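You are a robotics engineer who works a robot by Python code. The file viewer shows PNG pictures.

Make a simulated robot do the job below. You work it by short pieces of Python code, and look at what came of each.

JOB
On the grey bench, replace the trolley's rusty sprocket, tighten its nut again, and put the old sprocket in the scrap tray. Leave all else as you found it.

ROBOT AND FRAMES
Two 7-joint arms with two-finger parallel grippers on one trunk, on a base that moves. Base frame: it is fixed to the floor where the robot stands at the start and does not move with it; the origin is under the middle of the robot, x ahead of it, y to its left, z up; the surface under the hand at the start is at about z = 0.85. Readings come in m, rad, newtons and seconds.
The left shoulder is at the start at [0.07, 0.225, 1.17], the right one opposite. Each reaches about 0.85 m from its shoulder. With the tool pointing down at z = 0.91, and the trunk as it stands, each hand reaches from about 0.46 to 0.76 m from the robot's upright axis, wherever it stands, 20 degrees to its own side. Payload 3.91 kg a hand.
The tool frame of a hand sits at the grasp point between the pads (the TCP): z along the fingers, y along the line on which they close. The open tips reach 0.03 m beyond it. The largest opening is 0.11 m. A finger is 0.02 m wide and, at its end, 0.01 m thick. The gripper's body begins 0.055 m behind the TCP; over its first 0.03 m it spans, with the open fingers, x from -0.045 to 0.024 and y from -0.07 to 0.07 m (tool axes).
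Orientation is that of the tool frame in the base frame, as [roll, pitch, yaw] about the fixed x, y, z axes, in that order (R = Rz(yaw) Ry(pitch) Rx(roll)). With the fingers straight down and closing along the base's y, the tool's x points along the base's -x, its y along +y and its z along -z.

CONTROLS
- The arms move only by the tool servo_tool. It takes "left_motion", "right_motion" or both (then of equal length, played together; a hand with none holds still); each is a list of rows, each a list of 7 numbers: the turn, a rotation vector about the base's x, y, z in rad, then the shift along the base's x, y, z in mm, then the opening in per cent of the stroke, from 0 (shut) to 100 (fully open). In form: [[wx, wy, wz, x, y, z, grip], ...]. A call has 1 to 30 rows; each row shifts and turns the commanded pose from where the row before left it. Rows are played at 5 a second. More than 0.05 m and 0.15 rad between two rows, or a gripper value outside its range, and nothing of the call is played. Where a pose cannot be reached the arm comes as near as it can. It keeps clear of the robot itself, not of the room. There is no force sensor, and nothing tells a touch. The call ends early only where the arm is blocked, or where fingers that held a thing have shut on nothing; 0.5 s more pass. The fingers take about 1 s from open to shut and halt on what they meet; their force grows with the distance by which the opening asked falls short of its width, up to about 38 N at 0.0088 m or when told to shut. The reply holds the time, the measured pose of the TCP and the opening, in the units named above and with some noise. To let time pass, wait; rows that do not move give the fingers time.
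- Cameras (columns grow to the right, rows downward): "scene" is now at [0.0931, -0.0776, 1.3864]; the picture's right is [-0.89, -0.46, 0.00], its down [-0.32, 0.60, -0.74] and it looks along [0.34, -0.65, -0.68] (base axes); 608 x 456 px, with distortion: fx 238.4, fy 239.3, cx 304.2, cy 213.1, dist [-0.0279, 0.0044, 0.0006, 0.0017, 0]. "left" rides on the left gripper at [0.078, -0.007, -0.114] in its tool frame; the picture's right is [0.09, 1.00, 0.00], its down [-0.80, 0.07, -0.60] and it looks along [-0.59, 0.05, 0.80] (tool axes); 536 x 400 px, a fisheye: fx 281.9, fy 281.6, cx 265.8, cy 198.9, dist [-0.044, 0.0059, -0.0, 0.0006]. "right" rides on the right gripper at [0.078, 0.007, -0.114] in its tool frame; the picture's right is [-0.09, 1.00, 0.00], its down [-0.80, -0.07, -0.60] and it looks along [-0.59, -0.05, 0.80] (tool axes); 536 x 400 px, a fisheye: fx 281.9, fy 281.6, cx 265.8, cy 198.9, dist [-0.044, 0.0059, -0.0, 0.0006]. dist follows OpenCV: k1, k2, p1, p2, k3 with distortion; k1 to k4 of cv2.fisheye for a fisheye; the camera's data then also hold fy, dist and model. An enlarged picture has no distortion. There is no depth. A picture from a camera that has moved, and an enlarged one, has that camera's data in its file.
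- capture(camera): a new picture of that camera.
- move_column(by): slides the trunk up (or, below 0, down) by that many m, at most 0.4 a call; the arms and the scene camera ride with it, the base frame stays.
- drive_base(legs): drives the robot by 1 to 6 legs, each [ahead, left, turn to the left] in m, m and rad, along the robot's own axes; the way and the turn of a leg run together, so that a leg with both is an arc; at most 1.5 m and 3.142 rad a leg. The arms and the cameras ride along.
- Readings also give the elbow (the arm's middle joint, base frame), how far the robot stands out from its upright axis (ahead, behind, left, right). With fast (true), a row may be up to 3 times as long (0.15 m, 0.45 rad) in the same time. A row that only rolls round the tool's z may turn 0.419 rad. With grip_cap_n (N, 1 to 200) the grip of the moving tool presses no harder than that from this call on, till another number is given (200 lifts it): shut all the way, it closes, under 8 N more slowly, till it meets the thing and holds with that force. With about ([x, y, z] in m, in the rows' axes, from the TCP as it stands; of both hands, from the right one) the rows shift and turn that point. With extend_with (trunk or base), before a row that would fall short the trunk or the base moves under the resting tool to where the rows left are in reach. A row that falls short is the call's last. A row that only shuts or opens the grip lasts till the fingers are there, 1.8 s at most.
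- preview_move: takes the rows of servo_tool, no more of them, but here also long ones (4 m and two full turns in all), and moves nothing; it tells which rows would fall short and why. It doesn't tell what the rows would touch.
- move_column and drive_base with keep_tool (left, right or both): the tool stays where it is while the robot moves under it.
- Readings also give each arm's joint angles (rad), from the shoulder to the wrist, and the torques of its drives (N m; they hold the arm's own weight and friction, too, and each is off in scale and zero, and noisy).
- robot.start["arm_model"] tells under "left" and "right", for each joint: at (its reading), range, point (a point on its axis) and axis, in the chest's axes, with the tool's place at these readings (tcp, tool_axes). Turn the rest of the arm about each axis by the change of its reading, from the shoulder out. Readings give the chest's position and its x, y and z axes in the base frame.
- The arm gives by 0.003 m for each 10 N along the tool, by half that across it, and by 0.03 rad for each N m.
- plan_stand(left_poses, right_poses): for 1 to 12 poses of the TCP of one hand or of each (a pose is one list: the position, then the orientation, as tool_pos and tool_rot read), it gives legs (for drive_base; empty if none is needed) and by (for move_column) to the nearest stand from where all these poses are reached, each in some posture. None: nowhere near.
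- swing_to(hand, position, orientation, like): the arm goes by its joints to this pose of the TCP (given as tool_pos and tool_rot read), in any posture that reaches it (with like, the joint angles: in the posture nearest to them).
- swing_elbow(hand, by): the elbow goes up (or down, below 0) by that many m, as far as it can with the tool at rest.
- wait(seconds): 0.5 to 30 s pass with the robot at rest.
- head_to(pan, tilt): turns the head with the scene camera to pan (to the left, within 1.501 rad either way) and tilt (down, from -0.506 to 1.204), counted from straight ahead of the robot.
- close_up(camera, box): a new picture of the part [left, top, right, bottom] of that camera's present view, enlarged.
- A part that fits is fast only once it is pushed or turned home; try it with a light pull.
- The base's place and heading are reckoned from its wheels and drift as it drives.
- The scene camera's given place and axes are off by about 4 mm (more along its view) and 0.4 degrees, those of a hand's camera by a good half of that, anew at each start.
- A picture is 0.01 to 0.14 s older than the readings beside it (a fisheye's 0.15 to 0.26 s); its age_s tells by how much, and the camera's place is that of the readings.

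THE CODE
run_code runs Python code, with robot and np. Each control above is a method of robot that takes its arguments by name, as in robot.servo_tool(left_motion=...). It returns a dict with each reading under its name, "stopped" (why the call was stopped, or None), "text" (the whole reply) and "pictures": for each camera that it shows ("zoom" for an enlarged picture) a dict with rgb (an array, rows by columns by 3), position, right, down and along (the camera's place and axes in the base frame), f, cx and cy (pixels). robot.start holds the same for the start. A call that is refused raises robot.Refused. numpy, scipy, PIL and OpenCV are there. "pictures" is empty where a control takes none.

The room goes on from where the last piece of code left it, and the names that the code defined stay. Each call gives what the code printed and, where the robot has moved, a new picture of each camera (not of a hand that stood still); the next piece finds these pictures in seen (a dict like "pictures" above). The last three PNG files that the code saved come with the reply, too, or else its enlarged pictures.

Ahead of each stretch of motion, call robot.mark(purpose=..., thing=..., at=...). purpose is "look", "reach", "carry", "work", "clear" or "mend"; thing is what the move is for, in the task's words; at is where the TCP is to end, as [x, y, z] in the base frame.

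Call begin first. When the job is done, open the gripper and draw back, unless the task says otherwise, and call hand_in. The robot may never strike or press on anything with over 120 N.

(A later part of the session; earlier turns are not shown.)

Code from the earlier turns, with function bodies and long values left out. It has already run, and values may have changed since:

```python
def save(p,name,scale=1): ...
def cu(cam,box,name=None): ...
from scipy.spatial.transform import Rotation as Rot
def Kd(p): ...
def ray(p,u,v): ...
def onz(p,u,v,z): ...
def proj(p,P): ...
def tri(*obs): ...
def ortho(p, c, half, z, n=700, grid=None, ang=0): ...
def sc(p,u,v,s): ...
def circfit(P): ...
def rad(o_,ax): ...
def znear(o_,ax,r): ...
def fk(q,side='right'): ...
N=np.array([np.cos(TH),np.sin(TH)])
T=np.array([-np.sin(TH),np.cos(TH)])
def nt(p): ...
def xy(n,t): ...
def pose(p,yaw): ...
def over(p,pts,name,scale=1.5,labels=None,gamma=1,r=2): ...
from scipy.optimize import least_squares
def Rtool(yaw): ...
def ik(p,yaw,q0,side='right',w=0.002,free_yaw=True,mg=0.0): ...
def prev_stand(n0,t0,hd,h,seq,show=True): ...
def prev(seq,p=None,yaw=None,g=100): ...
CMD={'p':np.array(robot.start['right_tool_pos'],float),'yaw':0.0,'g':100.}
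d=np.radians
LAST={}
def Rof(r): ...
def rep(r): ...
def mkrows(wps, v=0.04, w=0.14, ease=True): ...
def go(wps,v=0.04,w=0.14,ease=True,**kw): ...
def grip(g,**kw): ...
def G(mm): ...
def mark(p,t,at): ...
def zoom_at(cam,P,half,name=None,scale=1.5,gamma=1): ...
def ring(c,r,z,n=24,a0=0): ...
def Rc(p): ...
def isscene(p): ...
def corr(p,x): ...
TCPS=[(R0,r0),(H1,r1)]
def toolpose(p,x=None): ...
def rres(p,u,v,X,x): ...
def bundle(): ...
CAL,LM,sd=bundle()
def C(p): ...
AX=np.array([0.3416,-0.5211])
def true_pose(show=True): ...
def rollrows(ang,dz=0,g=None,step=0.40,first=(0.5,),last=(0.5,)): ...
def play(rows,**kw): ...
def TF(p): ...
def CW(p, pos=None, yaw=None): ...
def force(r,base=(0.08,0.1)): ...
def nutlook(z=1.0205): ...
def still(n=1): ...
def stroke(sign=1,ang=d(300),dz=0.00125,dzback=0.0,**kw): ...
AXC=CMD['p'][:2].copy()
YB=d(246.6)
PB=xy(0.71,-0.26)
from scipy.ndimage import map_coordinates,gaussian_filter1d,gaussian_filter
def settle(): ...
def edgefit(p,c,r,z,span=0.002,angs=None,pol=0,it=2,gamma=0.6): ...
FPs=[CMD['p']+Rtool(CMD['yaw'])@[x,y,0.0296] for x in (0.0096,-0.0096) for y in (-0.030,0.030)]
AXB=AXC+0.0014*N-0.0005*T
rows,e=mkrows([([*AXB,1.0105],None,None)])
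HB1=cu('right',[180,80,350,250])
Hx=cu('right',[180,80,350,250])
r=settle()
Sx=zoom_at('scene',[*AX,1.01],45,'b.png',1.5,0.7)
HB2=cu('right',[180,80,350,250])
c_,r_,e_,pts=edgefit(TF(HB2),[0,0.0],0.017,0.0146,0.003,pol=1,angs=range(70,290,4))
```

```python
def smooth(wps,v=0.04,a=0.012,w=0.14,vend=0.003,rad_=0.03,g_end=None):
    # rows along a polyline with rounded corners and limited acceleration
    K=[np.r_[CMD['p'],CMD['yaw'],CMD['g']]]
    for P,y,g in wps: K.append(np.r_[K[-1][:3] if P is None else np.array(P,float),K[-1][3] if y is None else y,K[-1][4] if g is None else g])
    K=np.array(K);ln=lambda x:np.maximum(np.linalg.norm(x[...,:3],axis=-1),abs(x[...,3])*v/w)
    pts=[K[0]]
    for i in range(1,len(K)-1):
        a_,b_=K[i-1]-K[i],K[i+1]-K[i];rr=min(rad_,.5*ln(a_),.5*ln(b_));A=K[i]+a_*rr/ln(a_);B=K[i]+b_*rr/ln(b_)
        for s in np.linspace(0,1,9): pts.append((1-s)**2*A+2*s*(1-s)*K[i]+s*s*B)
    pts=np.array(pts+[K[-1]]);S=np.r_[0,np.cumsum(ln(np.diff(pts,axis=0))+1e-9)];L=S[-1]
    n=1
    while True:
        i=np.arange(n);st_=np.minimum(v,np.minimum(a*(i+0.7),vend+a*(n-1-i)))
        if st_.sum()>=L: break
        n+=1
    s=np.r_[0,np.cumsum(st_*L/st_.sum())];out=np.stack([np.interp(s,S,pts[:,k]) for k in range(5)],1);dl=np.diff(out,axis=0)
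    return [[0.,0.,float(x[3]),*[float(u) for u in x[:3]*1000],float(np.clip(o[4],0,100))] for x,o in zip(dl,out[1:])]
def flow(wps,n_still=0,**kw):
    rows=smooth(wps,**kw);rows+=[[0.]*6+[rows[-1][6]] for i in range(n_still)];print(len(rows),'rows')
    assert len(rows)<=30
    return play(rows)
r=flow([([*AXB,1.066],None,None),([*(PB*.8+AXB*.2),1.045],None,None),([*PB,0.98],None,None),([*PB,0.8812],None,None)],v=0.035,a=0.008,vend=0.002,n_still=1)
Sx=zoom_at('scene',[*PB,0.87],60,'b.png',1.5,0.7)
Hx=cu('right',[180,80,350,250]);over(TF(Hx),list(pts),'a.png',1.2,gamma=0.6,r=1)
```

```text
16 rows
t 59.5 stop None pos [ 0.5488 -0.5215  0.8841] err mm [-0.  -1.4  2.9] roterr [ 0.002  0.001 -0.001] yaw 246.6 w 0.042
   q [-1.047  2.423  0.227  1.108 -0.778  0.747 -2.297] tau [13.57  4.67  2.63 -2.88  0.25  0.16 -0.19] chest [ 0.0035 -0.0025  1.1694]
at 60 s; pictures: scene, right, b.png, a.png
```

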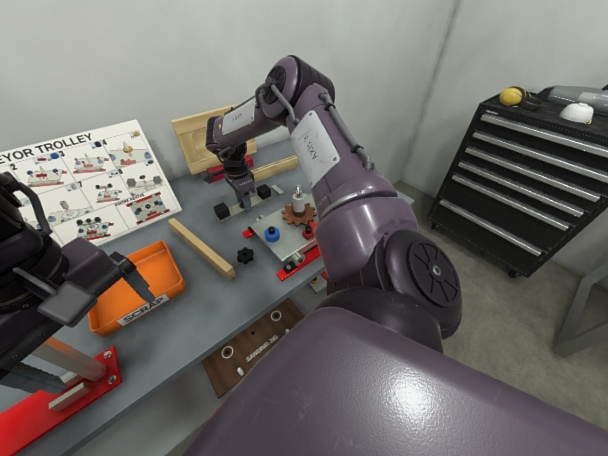

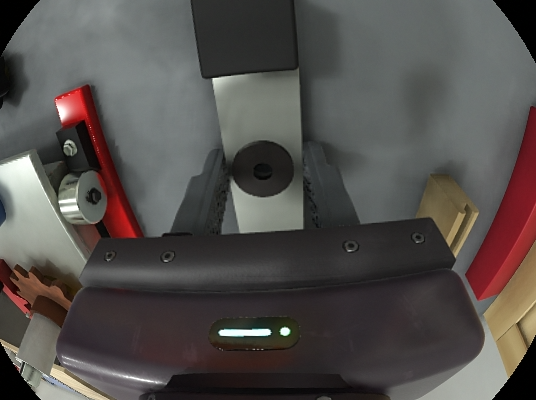

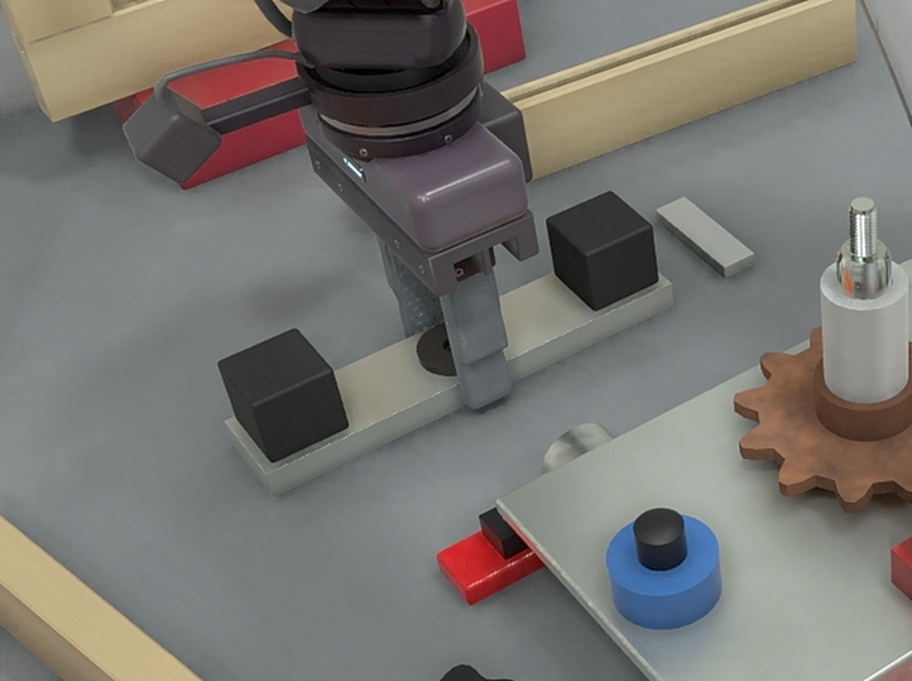

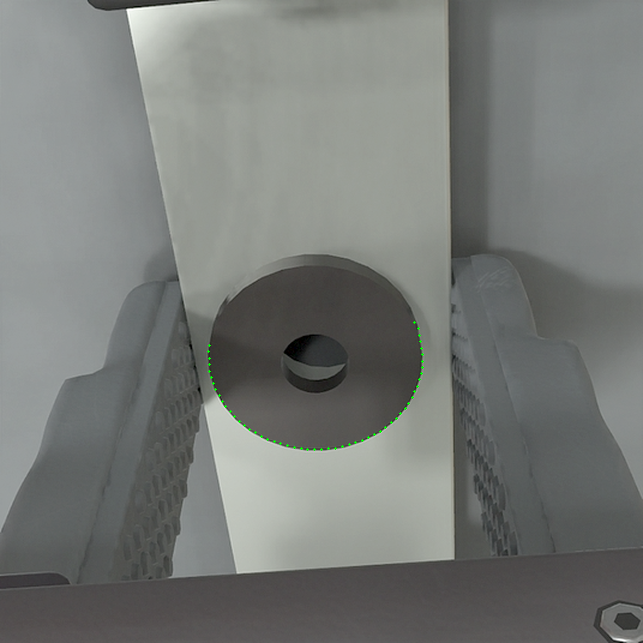

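```python
mark('clear','bridge with washer',[*PB,1.0])
r=play([[0,0,0,0,0,1.5,0.],[0,0,0,0,0,0,G(58)]])
BRPARK=dict(p=CMD['p'].copy(),yaw=CMD['yaw'],r=r);HBP=cu('right',[180,80,350,250])
mark('reach','sleeve',[*AXB,0.977])
r=flow([([*PB,1.0],None,None),([*(PB*.6+AXB*.4),1.07],None,G(52)),([*AXB,1.07],None,None),([*AXB,0.977],None,None)],v=0.045,a=0.015,vend=0.003,n_still=2)
def hz(): return cu('right',[180,80,350,250])
HS0=hz();c_,r_,e_,pts=edgefit(TF(HS0),[0,0.0],0.016,-0.002,0.003,angs=list(range(70,120,3))+list(range(240,290,3)));print(c_*1000,r_*1000,e_*1000)
over(TF(HS0),list(pts)+ring([0,0],0.016,-0.002),'a.png',1.5,gamma=0.8,r=1)
Sx=zoom_at('scene',[*AX,0.97],35,'b.png',1.5,0.7)
```

```text
t 60.4 stop None pos [ 0.5486 -0.5227  0.8815] err mm [-0.2 -2.6 -1.2] roterr [ 0.003  0.003 -0.001] yaw 246.6 w 0.0577
   q [-1.051  2.421  0.227  1.108 -0.775  0.747 -2.297] tau [17.5   4.56  3.46 -3.84 -0.06  0.09 -0.09] chest [ 0.0057 -0.0017  1.1693]
15 rows
t 63.8 stop None pos [ 0.3416 -0.5213  0.9769] err mm [-0.7  1.6 -0.1] roterr [ 0.001 -0.001  0.004] yaw 246.6 w 0.0519
   q [ 0.141  2.192 -0.45   1.895 -1.105  0.492 -2.478] tau [ 6.19 12.13  6.23 -2.18  0.11  0.08 -0.07] chest [ 0.0037 -0.0034  1.1703]
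[ 0.1156 -1.9995] 15.721971586124553 0.03036482920542108
at 64 s; pictures: scene, right, a.png, b.png
```

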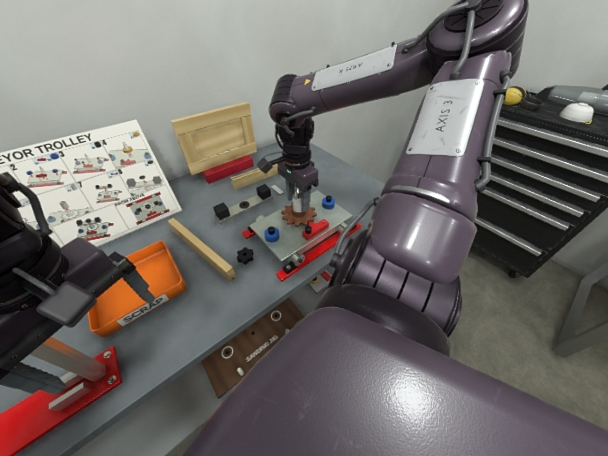

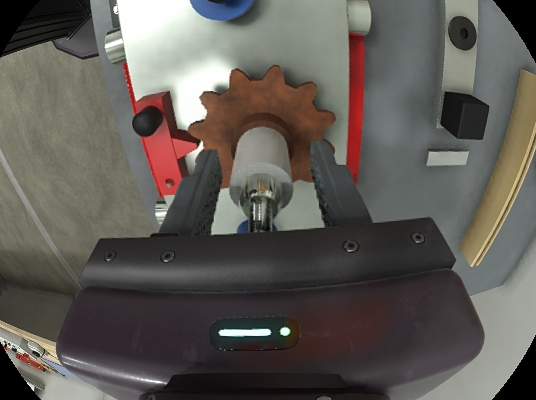

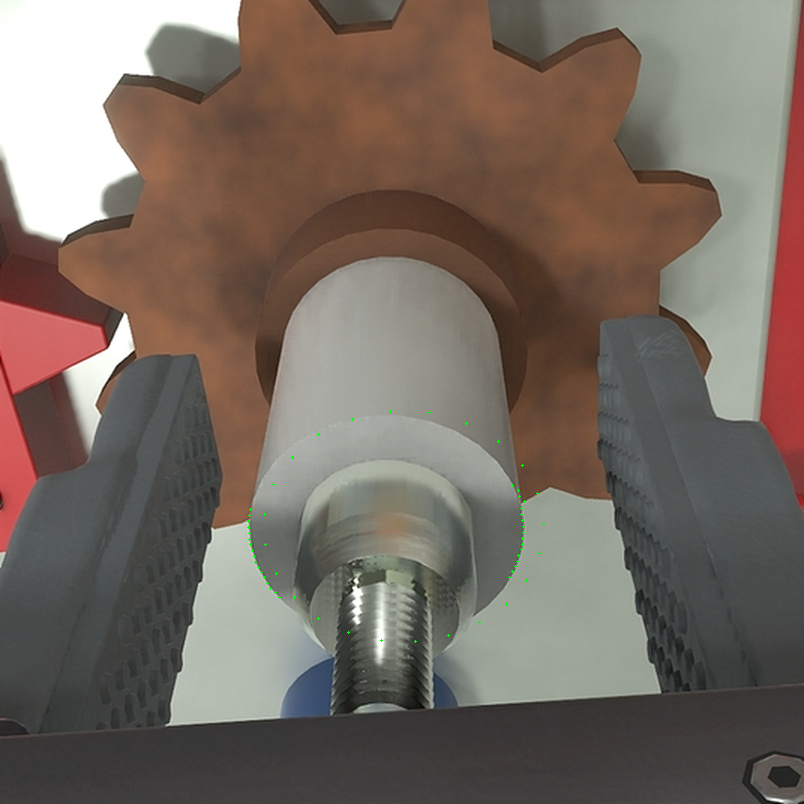

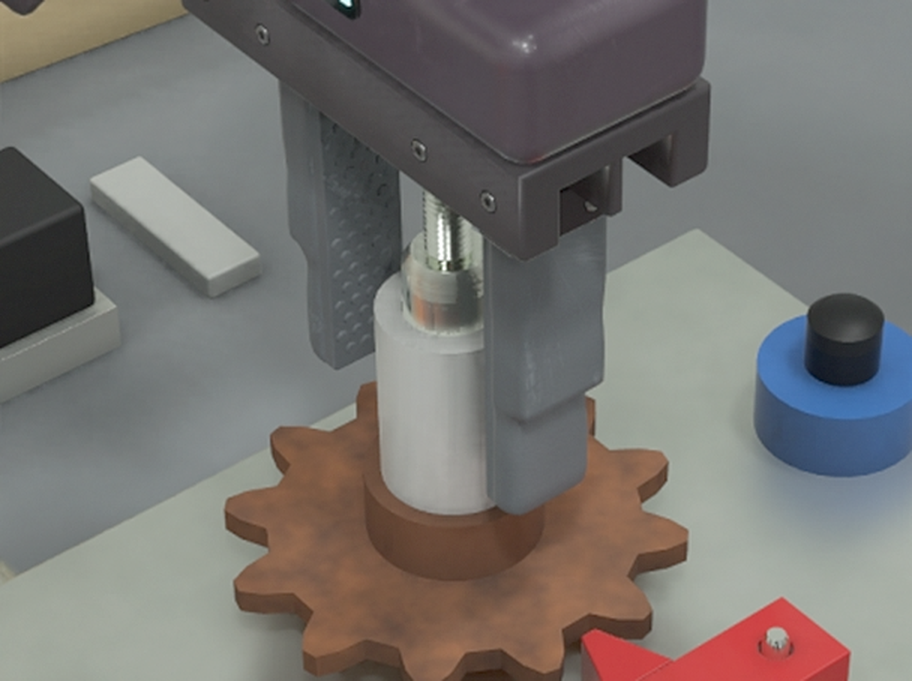

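```python
AXS=AXB-0.0018*N-0.0005*T
rows,e=mkrows([([*AXS,0.977],None,None)])
r=play(rows+[[0.]*7]);print(force(r))
HS1=hz();SLV0=dict(p=CMD['p'].copy(),r=r,H=HS1,full=robot.capture(camera='right')['pictures']['right'])
PS=xy(0.605,-0.145)
mark('carry','sleeve',[*PS,0.895])
r=go([([*AXS,0.987],None,None)],v=0.004);print(force(r))
assert r['right_tool_pos'][2]>0.982 and r['right_gripper_width']>0.028
r=flow([([*AXS,1.072],None,None)],v=0.02,a=0.008,vend=0.008);print(force(r))
HS2=hz();over(TF(HS2),ring([0,0],0.016,-0.002),'a.png',1.2,gamma=0.8,r=1)
over(TF(HS1),ring([0,0],0.016,-0.002),'c.png',1.2,gamma=0.8,r=1)
Sx=zoom_at('scene',[*AX,0.99],45,'b.png',1.5,0.7)
```

```text
t 64.9 stop None pos [ 0.3418 -0.5232  0.9773] err mm [ 1.4 -0.5  0.3] roterr [0.001 0.006 0.002] yaw 246.6 w 0.031
   q [ 0.143  2.192 -0.454  1.895 -1.105  0.494 -2.48 ] tau [ 6.37 11.72  6.23 -2.08  0.02  0.17 -0.1 ] chest [ 0.0038 -0.0034  1.1703]
[-0.3  0.3]
t 66.0 stop None pos [ 0.3413 -0.5232  0.986 ] err mm [ 0.9 -0.5 -1. ] roterr [0.001 0.006 0.002] yaw 246.6 w 0.031
   q [ 0.152  2.21  -0.449  1.894 -1.117  0.517 -2.489] tau [ 6.45 13.23  6.35 -3.29 -0.13 -0.1  -0.13] chest [ 0.0038 -0.0031  1.1702]
[-0.6 -1.1]
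7 rows
t 67.8 stop None pos [ 0.3422 -0.5247  1.0729] err mm [ 1.8 -2.   0.9] roterr [ 0.003  0.005 -0.   ] yaw 246.6 w 0.031
   q [ 0.173  2.365 -0.353  1.826 -1.23   0.723 -2.567] tau [ 5.58 11.22  6.08 -3.68  0.06  0.2  -0.11] chest [ 0.0037 -0.0033  1.1703]
[-0.2  0.5]
at 68 s; pictures: scene, right, a.png, c.png, b.png
```

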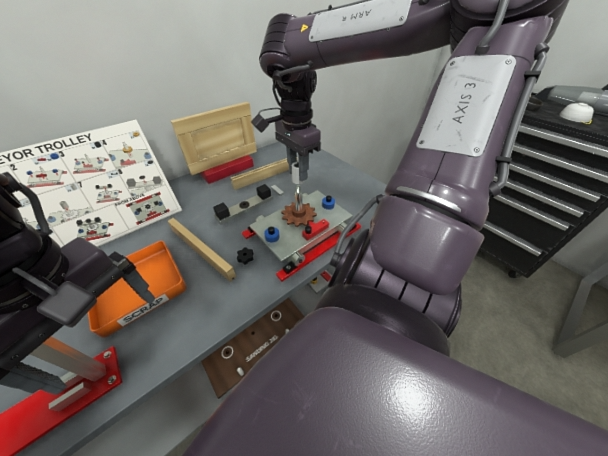

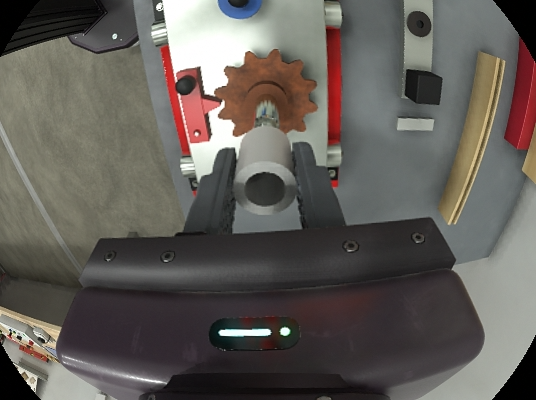

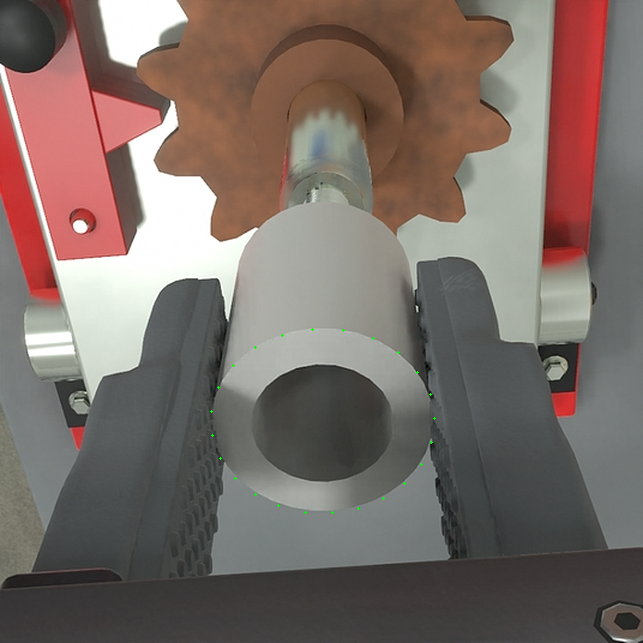

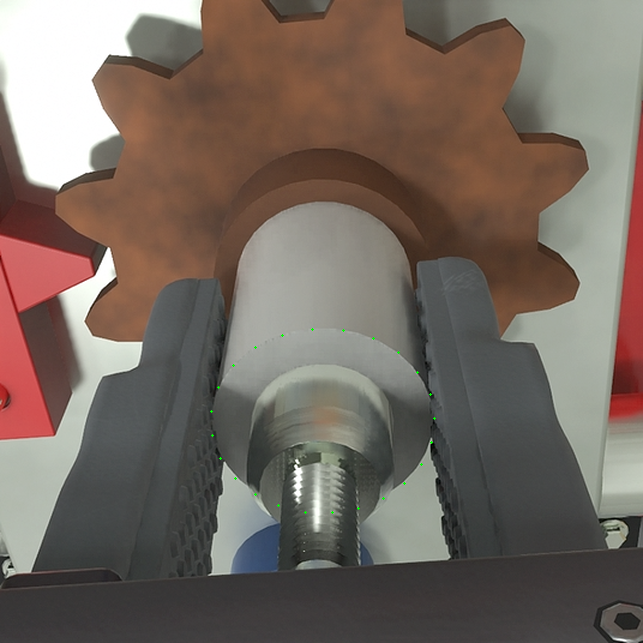

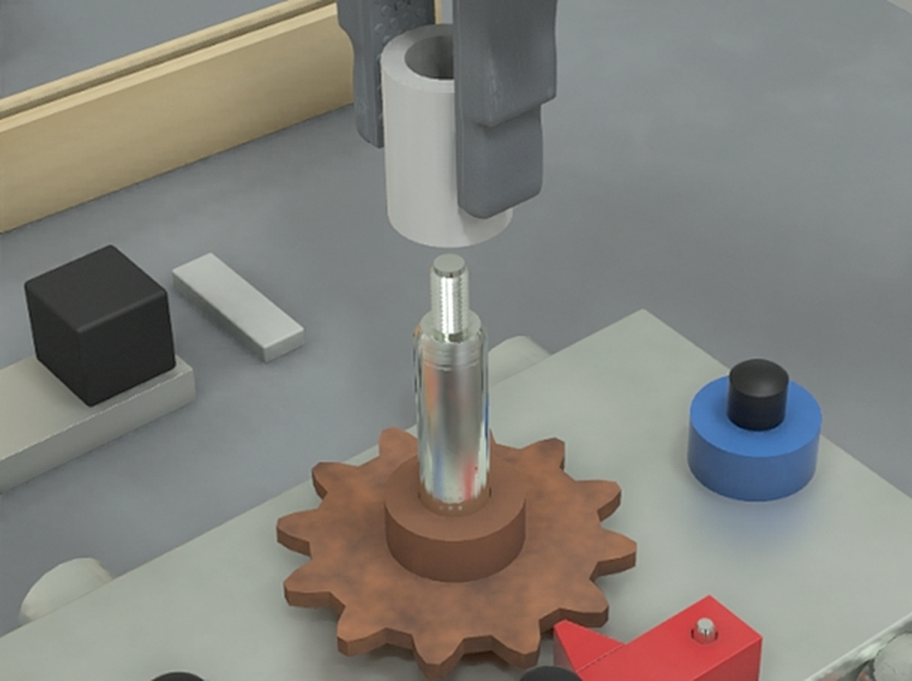

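```python
r=flow([([*(PS*.85+AXS*.15),1.06],None,None),([*PS,0.99],None,None),([*PS,0.8948],None,None)],v=0.042,a=0.012,vend=0.002,n_still=1)
HS3=hz()
mark('clear','sleeve',[*PS,1.0])
r=grip(G(52));SLPARK=dict(p=CMD['p'].copy(),yaw=CMD['yaw'],r=r)
HS4=hz();over(TF(HS4),ring([0,0],0.016,-0.002),'a.png',1.2,gamma=0.8,r=1)
ST=cu('scene',[75,200,255,345]);over(ST,[],'b.png',1.6)
SP=zoom_at('scene',[*AX,0.96],40,'c.png',1.6,0.7)
```

```text
13 rows
t 70.7 stop None pos [ 0.4989 -0.3731  0.8946] err mm [ 0.9 -0.2 -0.2] roterr [0.001 0.003 0.002] yaw 246.6 w 0.031
   q [-0.827  2.367  0.379  1.674 -0.908  0.443 -1.997] tau [15.58  4.81  5.92 -2.33  0.07  0.19 -0.12] chest [ 0.0037 -0.0024  1.1692]
t 71.5 stop None pos [ 0.4989 -0.3729  0.8943] err mm [ 0.9  0.  -0.5] roterr [0.003 0.008 0.002] yaw 246.6 w 0.052
   q [-0.829  2.368  0.379  1.674 -0.906  0.445 -1.997] tau [15.26  4.63  6.11 -2.24  0.04  0.17 -0.11] chest [ 0.0037 -0.0025  1.1692]
at 72 s; pictures: scene, right, a.png, b.png, c.png
```

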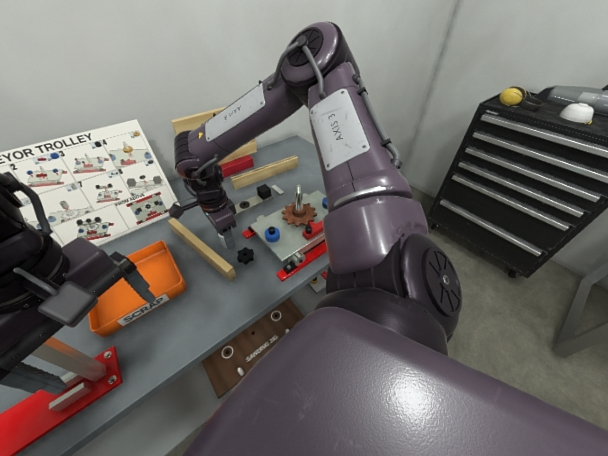

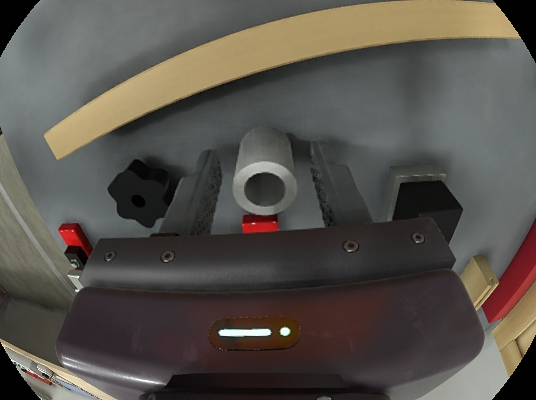

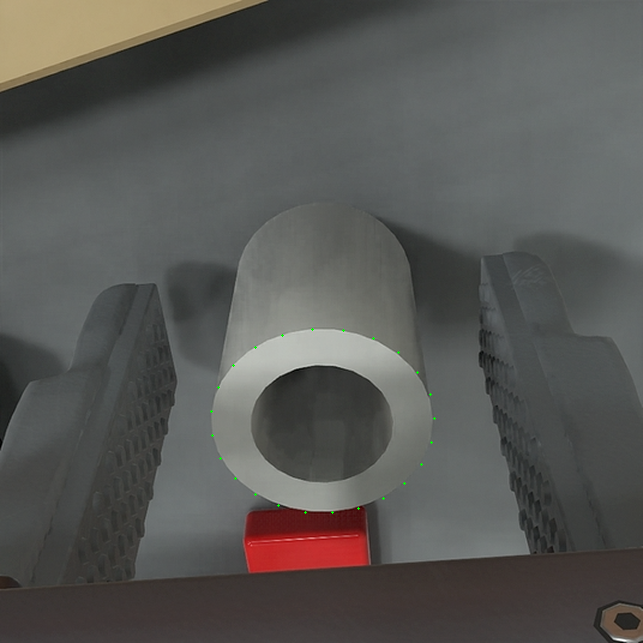

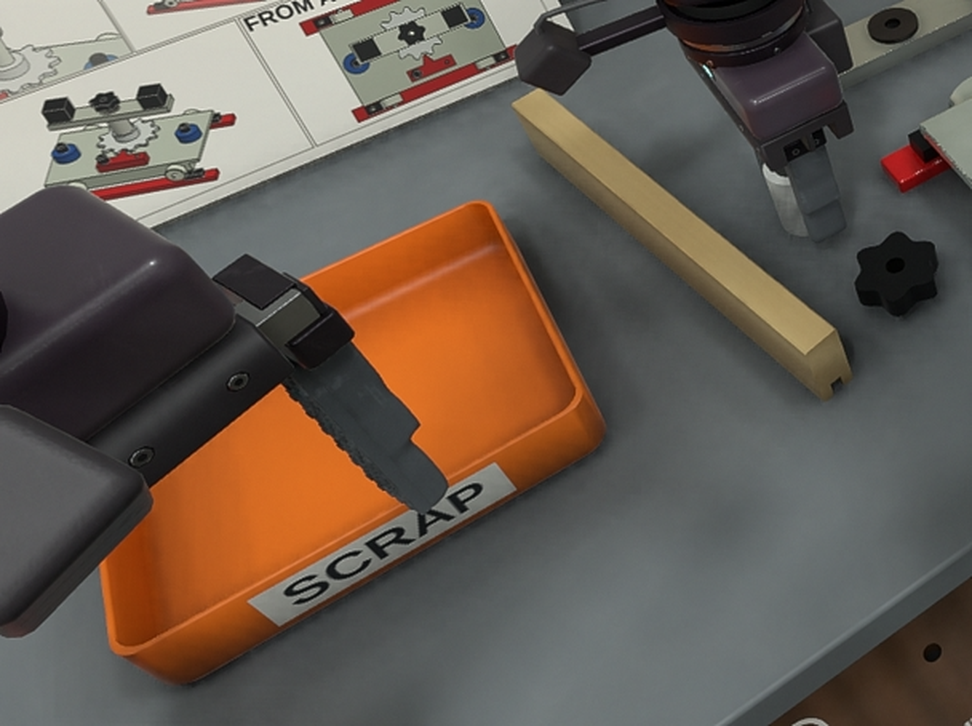

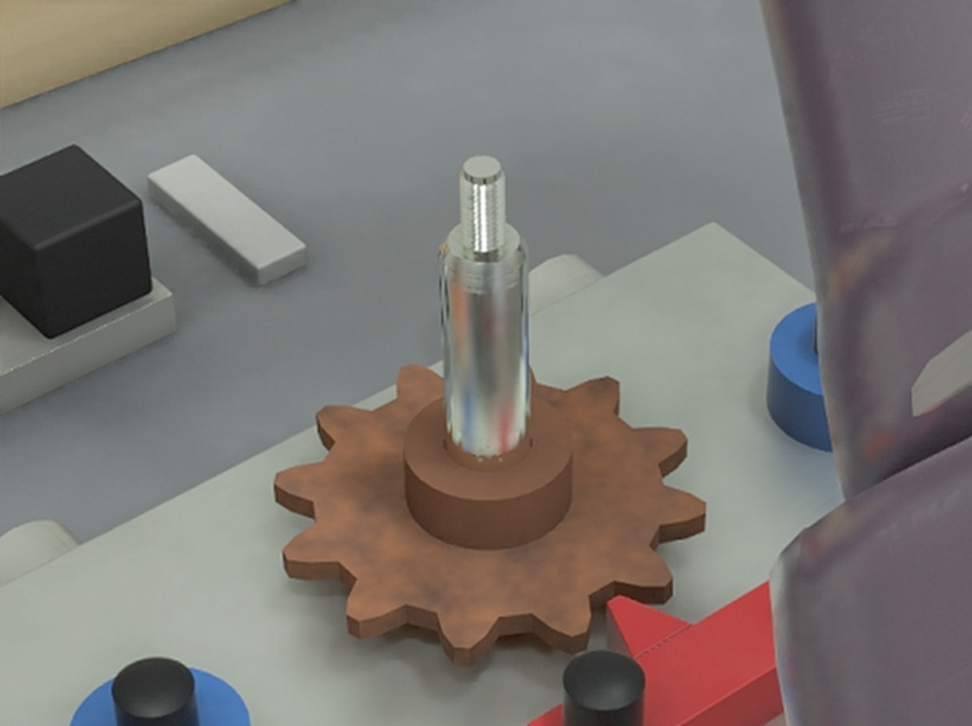

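```python
P=C(ST)
for nm,(u,v,z) in {'tray nr bot':(598,450,.85),'tray nl bot':(180,684,.85),'rim nr':(582,400,.89),'rim nl':(115,652,.89),'rim fr':(487,202,.89),'strip near bot':(825,401,.85),'strip near top':(806,353,.89),'strip far top':(513,105,.89),'edge':(850,637,.85),'poster':(313,147,.85)}.items():
    X=onz(*sc(P,u,v,1.6),z);print(nm,X,nt(X))
CMD['tilt']=0.0
def RT(yaw,tilt): return Rtool(yaw)@Rot.from_euler('y',tilt).as_matrix()
print('up in tool',RT(0,d(30)).T@[0,0,1])
def K0(): return np.r_[CMD['p'],CMD['yaw'],CMD['g'],CMD['tilt']]
def torows(out):
    rows=[]
    for a_,b_ in zip(out[:-1],out[1:]):
        rv=Rot.from_matrix(RT(b_[3],b_[5])@RT(a_[3],a_[5]).T).as_rotvec()
        rows.append([*[float(x) for x in rv],*[float(x) for x in (b_[:3]-a_[:3])*1000],float(np.clip(b_[4],0,100))])
    return rows
def keys(wps):
    K=[K0()]
    for wp in wps:
        P,y,g,t=(tuple(wp)+(None,)*4)[:4];k=K[-1].copy()
        if P is not None:k[:3]=P
        if y is not None:k[3]=y
        if g is not None:k[4]=g
        if t is not None:k[5]=t
        K.append(k)
    return np.array(K)
def smooth(wps,v=0.04,a=0.012,w=0.14,vend=0.003,rad_=0.03):
    K=keys(wps);ln=lambda x:np.maximum(np.linalg.norm(x[...,:3],axis=-1),np.hypot(x[...,3],x[...,5])*v/w)
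    pts=[K[0]]
    for i in range(1,len(K)-1):
        a_,b_=K[i-1]-K[i],K[i+1]-K[i];rr=min(rad_,.5*ln(a_),.5*ln(b_));A=K[i]+a_*rr/ln(a_);B=K[i]+b_*rr/ln(b_)
        for s in np.linspace(0,1,9): pts.append((1-s)**2*A+2*s*(1-s)*K[i]+s*s*B)
    pts=np.array(pts+[K[-1]]);S=np.r_[0,np.cumsum(ln(np.diff(pts,axis=0))+1e-9)];L=S[-1];n=1
    while True:
        i=np.arange(n);st_=np.minimum(v,np.minimum(a*(i+0.7),vend+a*(n-1-i)))
        if st_.sum()>=L: break
        n+=1
    s=np.r_[0,np.cumsum(st_*L/st_.sum())];return np.stack([np.interp(s,S,pts[:,k]) for k in range(6)],1)
def rep(r):
    LAST['r']=r
    e=Rot.from_matrix(Rof(r)@RT(CMD['yaw'],CMD['tilt']).T).as_rotvec()
    print('t',r['time_s'],'stop',r['stopped'],'pos',np.array(r['right_tool_pos']),'err mm',((np.array(r['right_tool_pos'])-CMD['p'])*1000).round(1),'roterr',e.round(3),'yaw %.1f'%np.degrees(CMD['yaw']),'w',r['right_gripper_width'])
    print('   q',np.array(r['right_joint angles']),'tau',np.array(r['right_joint torques']),'chest',np.array(r['chest position']))
    return r
def flow(wps,n_still=0,then_grip=None,skw={},**kw):
    out=smooth(wps,**kw);out=np.r_[out,np.repeat(out[-1:],n_still,0)]
    if then_grip is not None: e=out[-1].copy();e[4]=then_grip;out=np.r_[out,e[None]]
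    rows=torows(out);print(len(rows),'rows');assert len(rows)<=30
    t=robot.preview_move(right_motion=rows)['text'];assert 'every row is in reach' in t,t
    r=robot.servo_tool(right_motion=rows,**skw);e=out[-1];CMD.update(p=e[:3].copy(),yaw=float(e[3]),g=float(e[4]),tilt=float(e[5]))
    if r['stopped']: print(r['text'])
    return rep(r)
def pv(wps): print(robot.preview_move(right_motion=torows(keys(wps)))['text'])
def CW(p,pos=None,R=None):
    q=TF(p);R=RT(CMD['yaw'],CMD['tilt']) if R is None else R;o=dict(q);o['position']=(CMD['p'] if pos is None else np.array(pos))+R@q['position']
    for k in ('right','down','along'): o[k]=R@q[k]
    return o
TL=d(30)
def sp(c,zb,yaw): # TCP for a sprocket with axis c and underside at zb
    return np.array([*(np.array(c)+0.009*np.array([np.cos(yaw),np.sin(yaw)])),zb+0.008+0.0328])
PO=xy(0.46,-0.02)
for y in (180,200,215,230,246.6):
    y=d(y);print(np.degrees(y),end=' ')
    pv([([*PS,1.0],),(sp(AXC,1.04,y),y,None,TL),(sp(AXC,0.9085,y),),(sp(AXC,1.03,y),)])
for y2 in (200,220,235,250):
    y=d(215);y2=d(y2);print('park',np.degrees(y2),end=' ')
    pv([([*PS,1.0],),(sp(AXC,1.03,y),y,None,TL),(sp(PO,0.93,y2),y2),(sp(PO,0.85,y2),),(sp(PO,0.915,y2),),(sp([0.58,-0.16],0.915,y2),),(sp([0.58,-0.16],0.853,y2),)])
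```

```text
tray nr bot [ 0.4917 -0.2034  0.85  ] [0.5321 0.0081]
tray nl bot [ 0.5656 -0.0418  0.85  ] [0.5359 0.1858]
rim nr [ 0.4894 -0.2091  0.89  ] [0.5322 0.002 ]
rim nl [ 0.5665 -0.0395  0.89  ] [0.5357 0.1883]
rim fr [ 0.6354 -0.2731  0.89  ] [0.6917 0.0011]
strip near bot [ 0.409  -0.2773  0.85  ] [ 0.4854 -0.0925]
strip near top [ 0.4116 -0.2789  0.89  ] [ 0.4884 -0.0929]
strip far top [ 0.6868 -0.333   0.89  ] [ 0.7625 -0.0335]
edge [ 0.3213 -0.1903  0.85  ] [ 0.3705 -0.0474]
poster [ 0.8152 -0.2695  0.85  ] [0.8553 0.0757]
up in tool [ 0.5    0.    -0.866]
180.0 every row is in reach
200.0 every row is in reach
215.0 every row is in reach
230.0 every row is in reach
246.59999999999997 every row is in reach
park 200.0 every row is in reach
park 220.0 every row is in reach
park 235.0 every row is in reach
park 250.00000000000003 every row is in reach
at 72 s; pictures: scene
```

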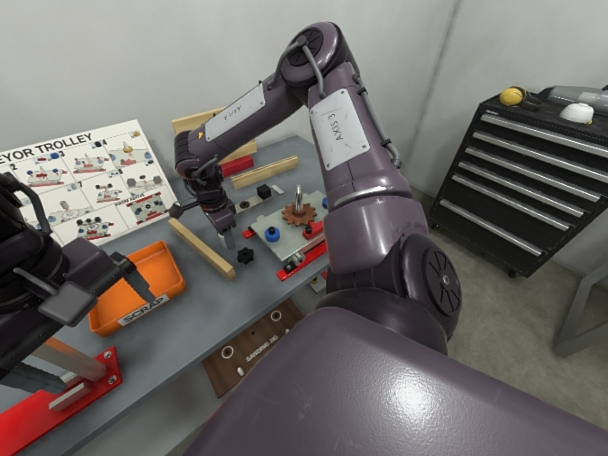

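```python
mark('reach','rusty sprocket',sp(AXC,0.9085,YB))
r=flow([([*PS,0.99],),([*(PS*.7+AXC*.3),1.075],None,G(58),d(10)),(sp(AXC,1.035,YB),YB,None,TL),(sp(AXC,0.9135,YB),)],v=0.045,a=0.012,vend=0.003,n_still=2)
HO0=cu('right',[160,50,370,260]);TCPS.append((HO0,r))
c_,r_,e_,pts=edgefit(CW(HO0),AXC,0.02,0.9325,0.003);print((c_-AXC)*1000,r_*1000,e_*1000)
over(CW(HO0),list(pts)+[LM[k] for k in LM]+ring(AXC,0.004,1.0126,8),'a.png',1.7,gamma=0.7,r=1)
Sx=zoom_at('scene',[*AX,0.97],45,'b.png',1.5,0.7)
```

```text
17 rows
t 75.3 stop None pos [ 0.3387 -0.5316  0.9548] err mm [ 1.1 -1.4  0.5] roterr [0.002 0.002 0.003] yaw 246.6 w 0.0578
   q [ 0.476  2.026 -0.862  1.674 -0.967  0.859 -2.721] tau [ 3.83 12.8   7.8  -1.84  0.23  0.58 -0.14] chest [ 0.0028 -0.004   1.1697]
[ 0.5623 -0.3849] 19.89011855693529 0.03967445432400199
at 75 s; pictures: scene, right, a.png, b.png
```

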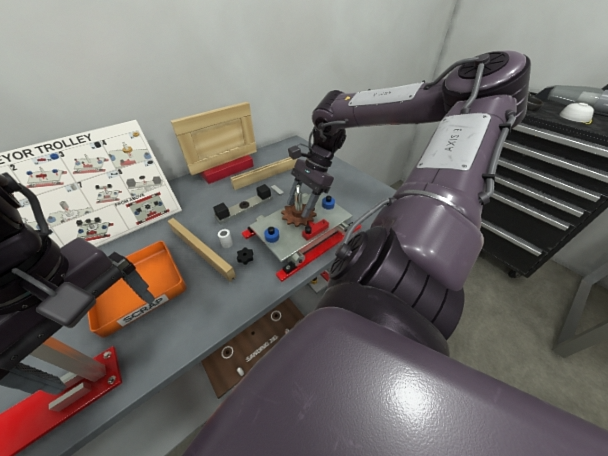

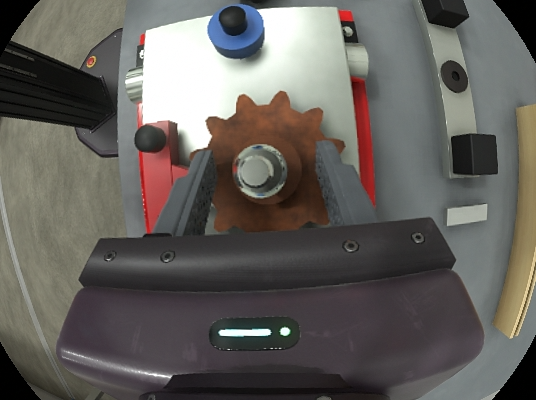

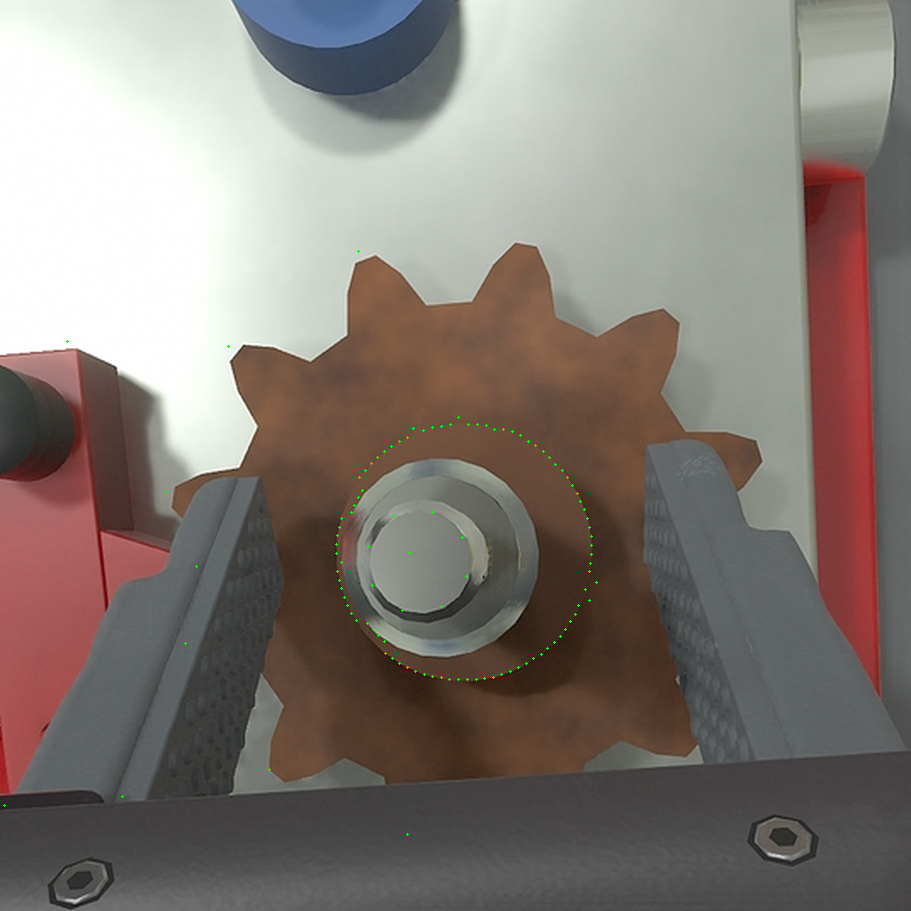

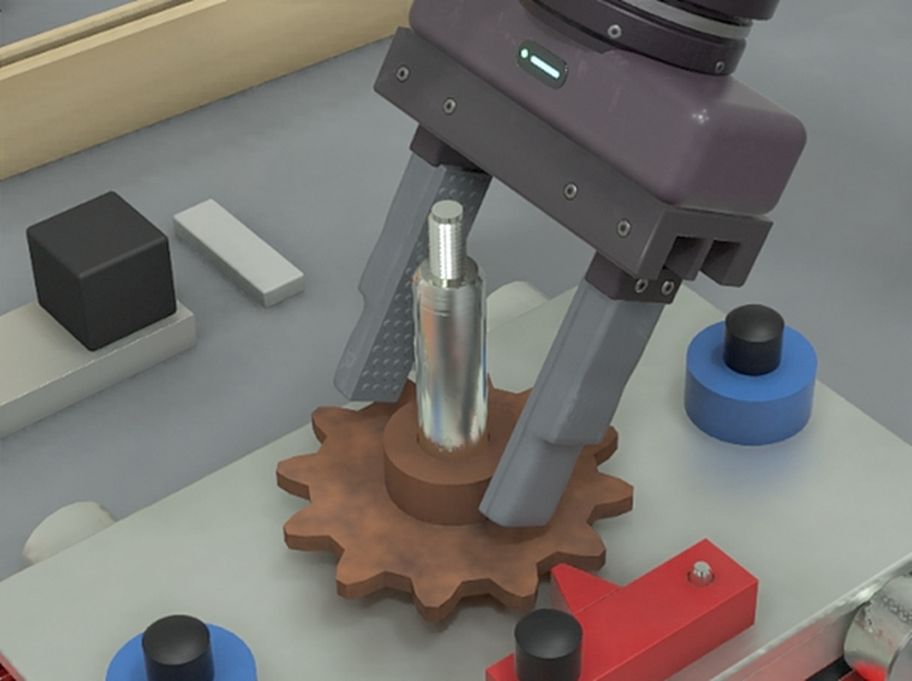

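```python
AXO=c_.copy()
r=flow([(sp(AXO,0.9085,YB),)],v=0.004,a=0.003,vend=0.002,then_grip=0)
def hz2(): return cu('right',[160,50,370,260])
HO1=hz2();OLD0=dict(p=CMD['p'].copy(),r=r,H=HO1,full=robot.capture(camera='right')['pictures']['right'],S=zoom_at('scene',[*AX,0.95],40))
c_,r_,e_,pts=edgefit(CW(HO1),AXO,0.02,0.9325,0.002);print((c_-AXO)*1000,r_*1000,e_*1000)
over(CW(HO1),list(pts),'a.png',1.4,gamma=0.7,r=1)
mark('carry','rusty sprocket',sp(PO,0.85,d(235)))
r=flow([(sp(AXO,0.9185,YB),)],v=0.004,a=0.003,vend=0.003)
Sx=zoom_at('scene',[*AX,0.95],40,'c.png',1.5,0.7);over(OLD0['S'],[],'b.png',1.5,gamma=0.7)
```

```text
4 rows
t 77.7 stop None pos [ 0.3366 -0.5316  0.9491] err mm [-1.6 -1.1 -0.2] roterr [0.002 0.003 0.002] yaw 246.6 w 0.0396
   q [ 0.475  2.019 -0.873  1.672 -0.956  0.853 -2.719] tau [ 3.39 13.5   6.99 -1.33  0.    0.67 -0.07] chest [ 0.0031 -0.004   1.1697]
[-0.0581 -0.0776] 19.955709723410507 0.055315497204649205
4 rows
t 78.9 stop None pos [ 0.3367 -0.5311  0.9574] err mm [-1.5 -0.6 -1.9] roterr [ 0.002  0.004 -0.001] yaw 246.6 w 0.0396
   q [ 0.487  2.023 -0.853  1.669 -0.998  0.86  -2.731] tau [ 5.66 14.31  8.71 -1.86  0.67  1.02 -0.13] chest [ 0.0031 -0.0044  1.1695]
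at 79 s; pictures: scene, right, a.png, c.png, b.png
```

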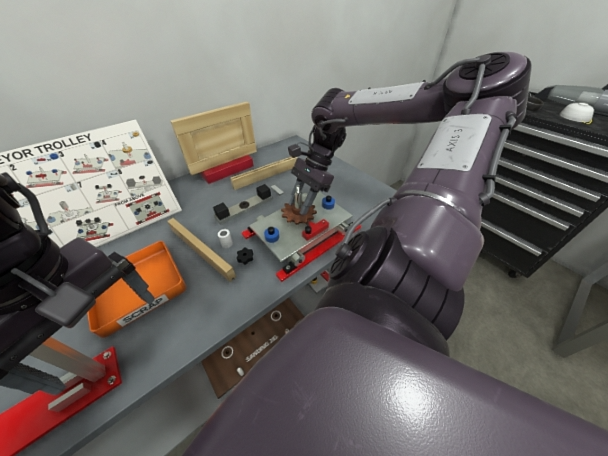

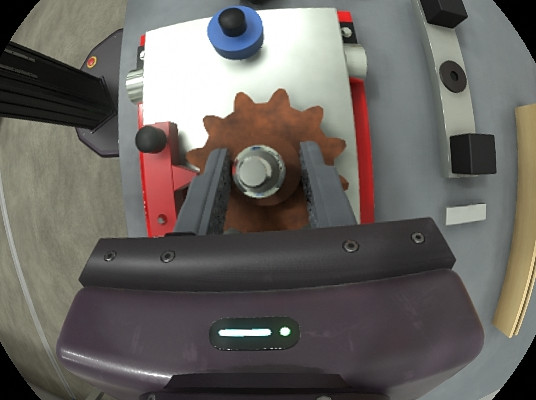

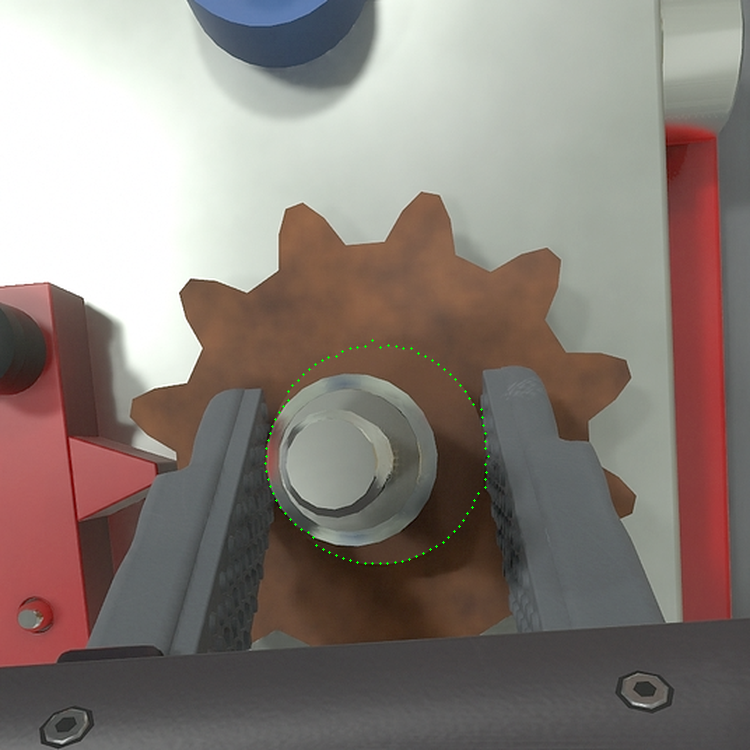

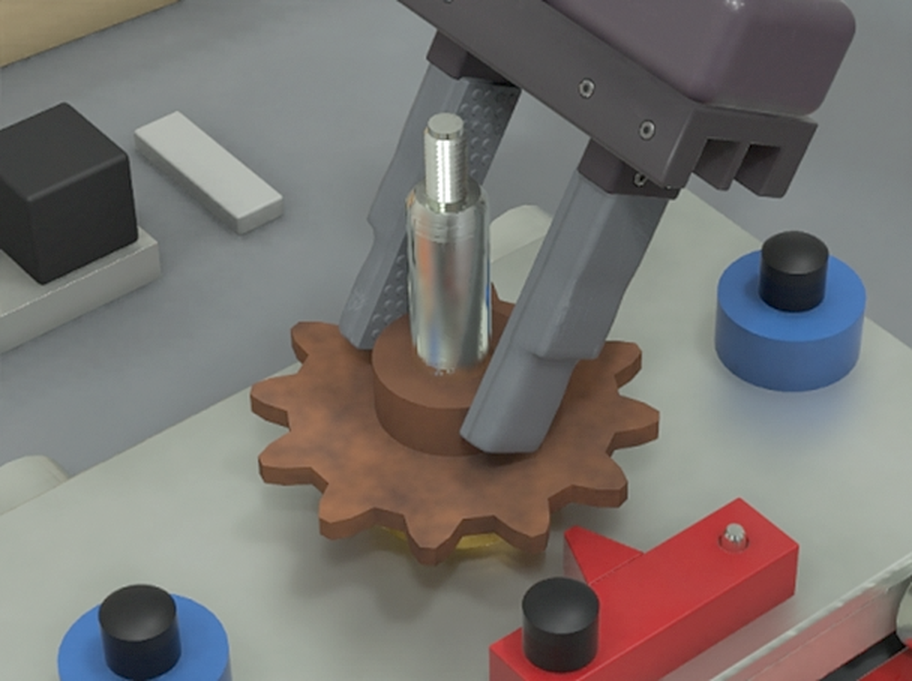

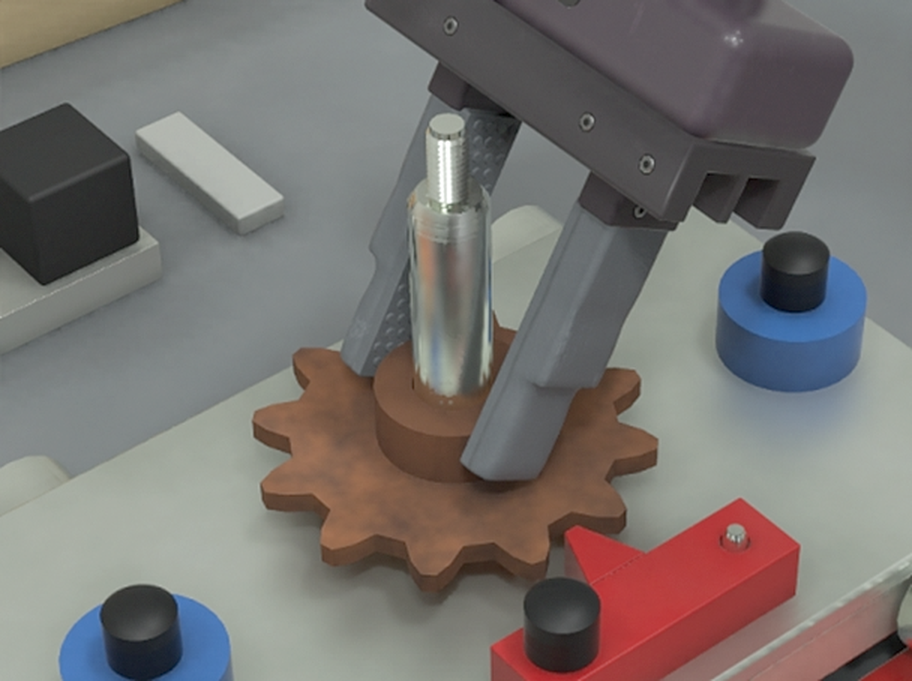

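```python
r=flow([(sp(AXO,1.025,YB),)],v=0.012,a=0.005,vend=0.006,n_still=1)
HO2=hz2();c_,r_,e_,pts=edgefit(CW(HO2),AXO,0.02,1.025+0.024,0.002);print((c_-AXO)*1000,r_*1000,e_*1000)
over(CW(HO2),list(pts)+ring(AXO,0.004,1.0126,8),'a.png',1.4,gamma=0.7,r=1)
SO2=zoom_at('scene',[*AX,0.98],50,'b.png',1.5,0.7)
```

```text
12 rows
t 81.4 stop None pos [ 0.339  -0.5316  1.0653] err mm [ 0.8 -1.1 -0.5] roterr [0.004 0.005 0.002] yaw 246.6 w 0.0396
   q [ 0.365  2.22  -0.632  1.644 -1.094  1.086 -2.726] tau [ 5.75 13.42  7.84 -2.94  0.59  0.99 -0.12] chest [ 0.0032 -0.0041  1.1693]
[-0.0503 -0.077 ] 19.96048793505538 0.03769007882922955
at 81 s; pictures: scene, right, a.png, b.png
```

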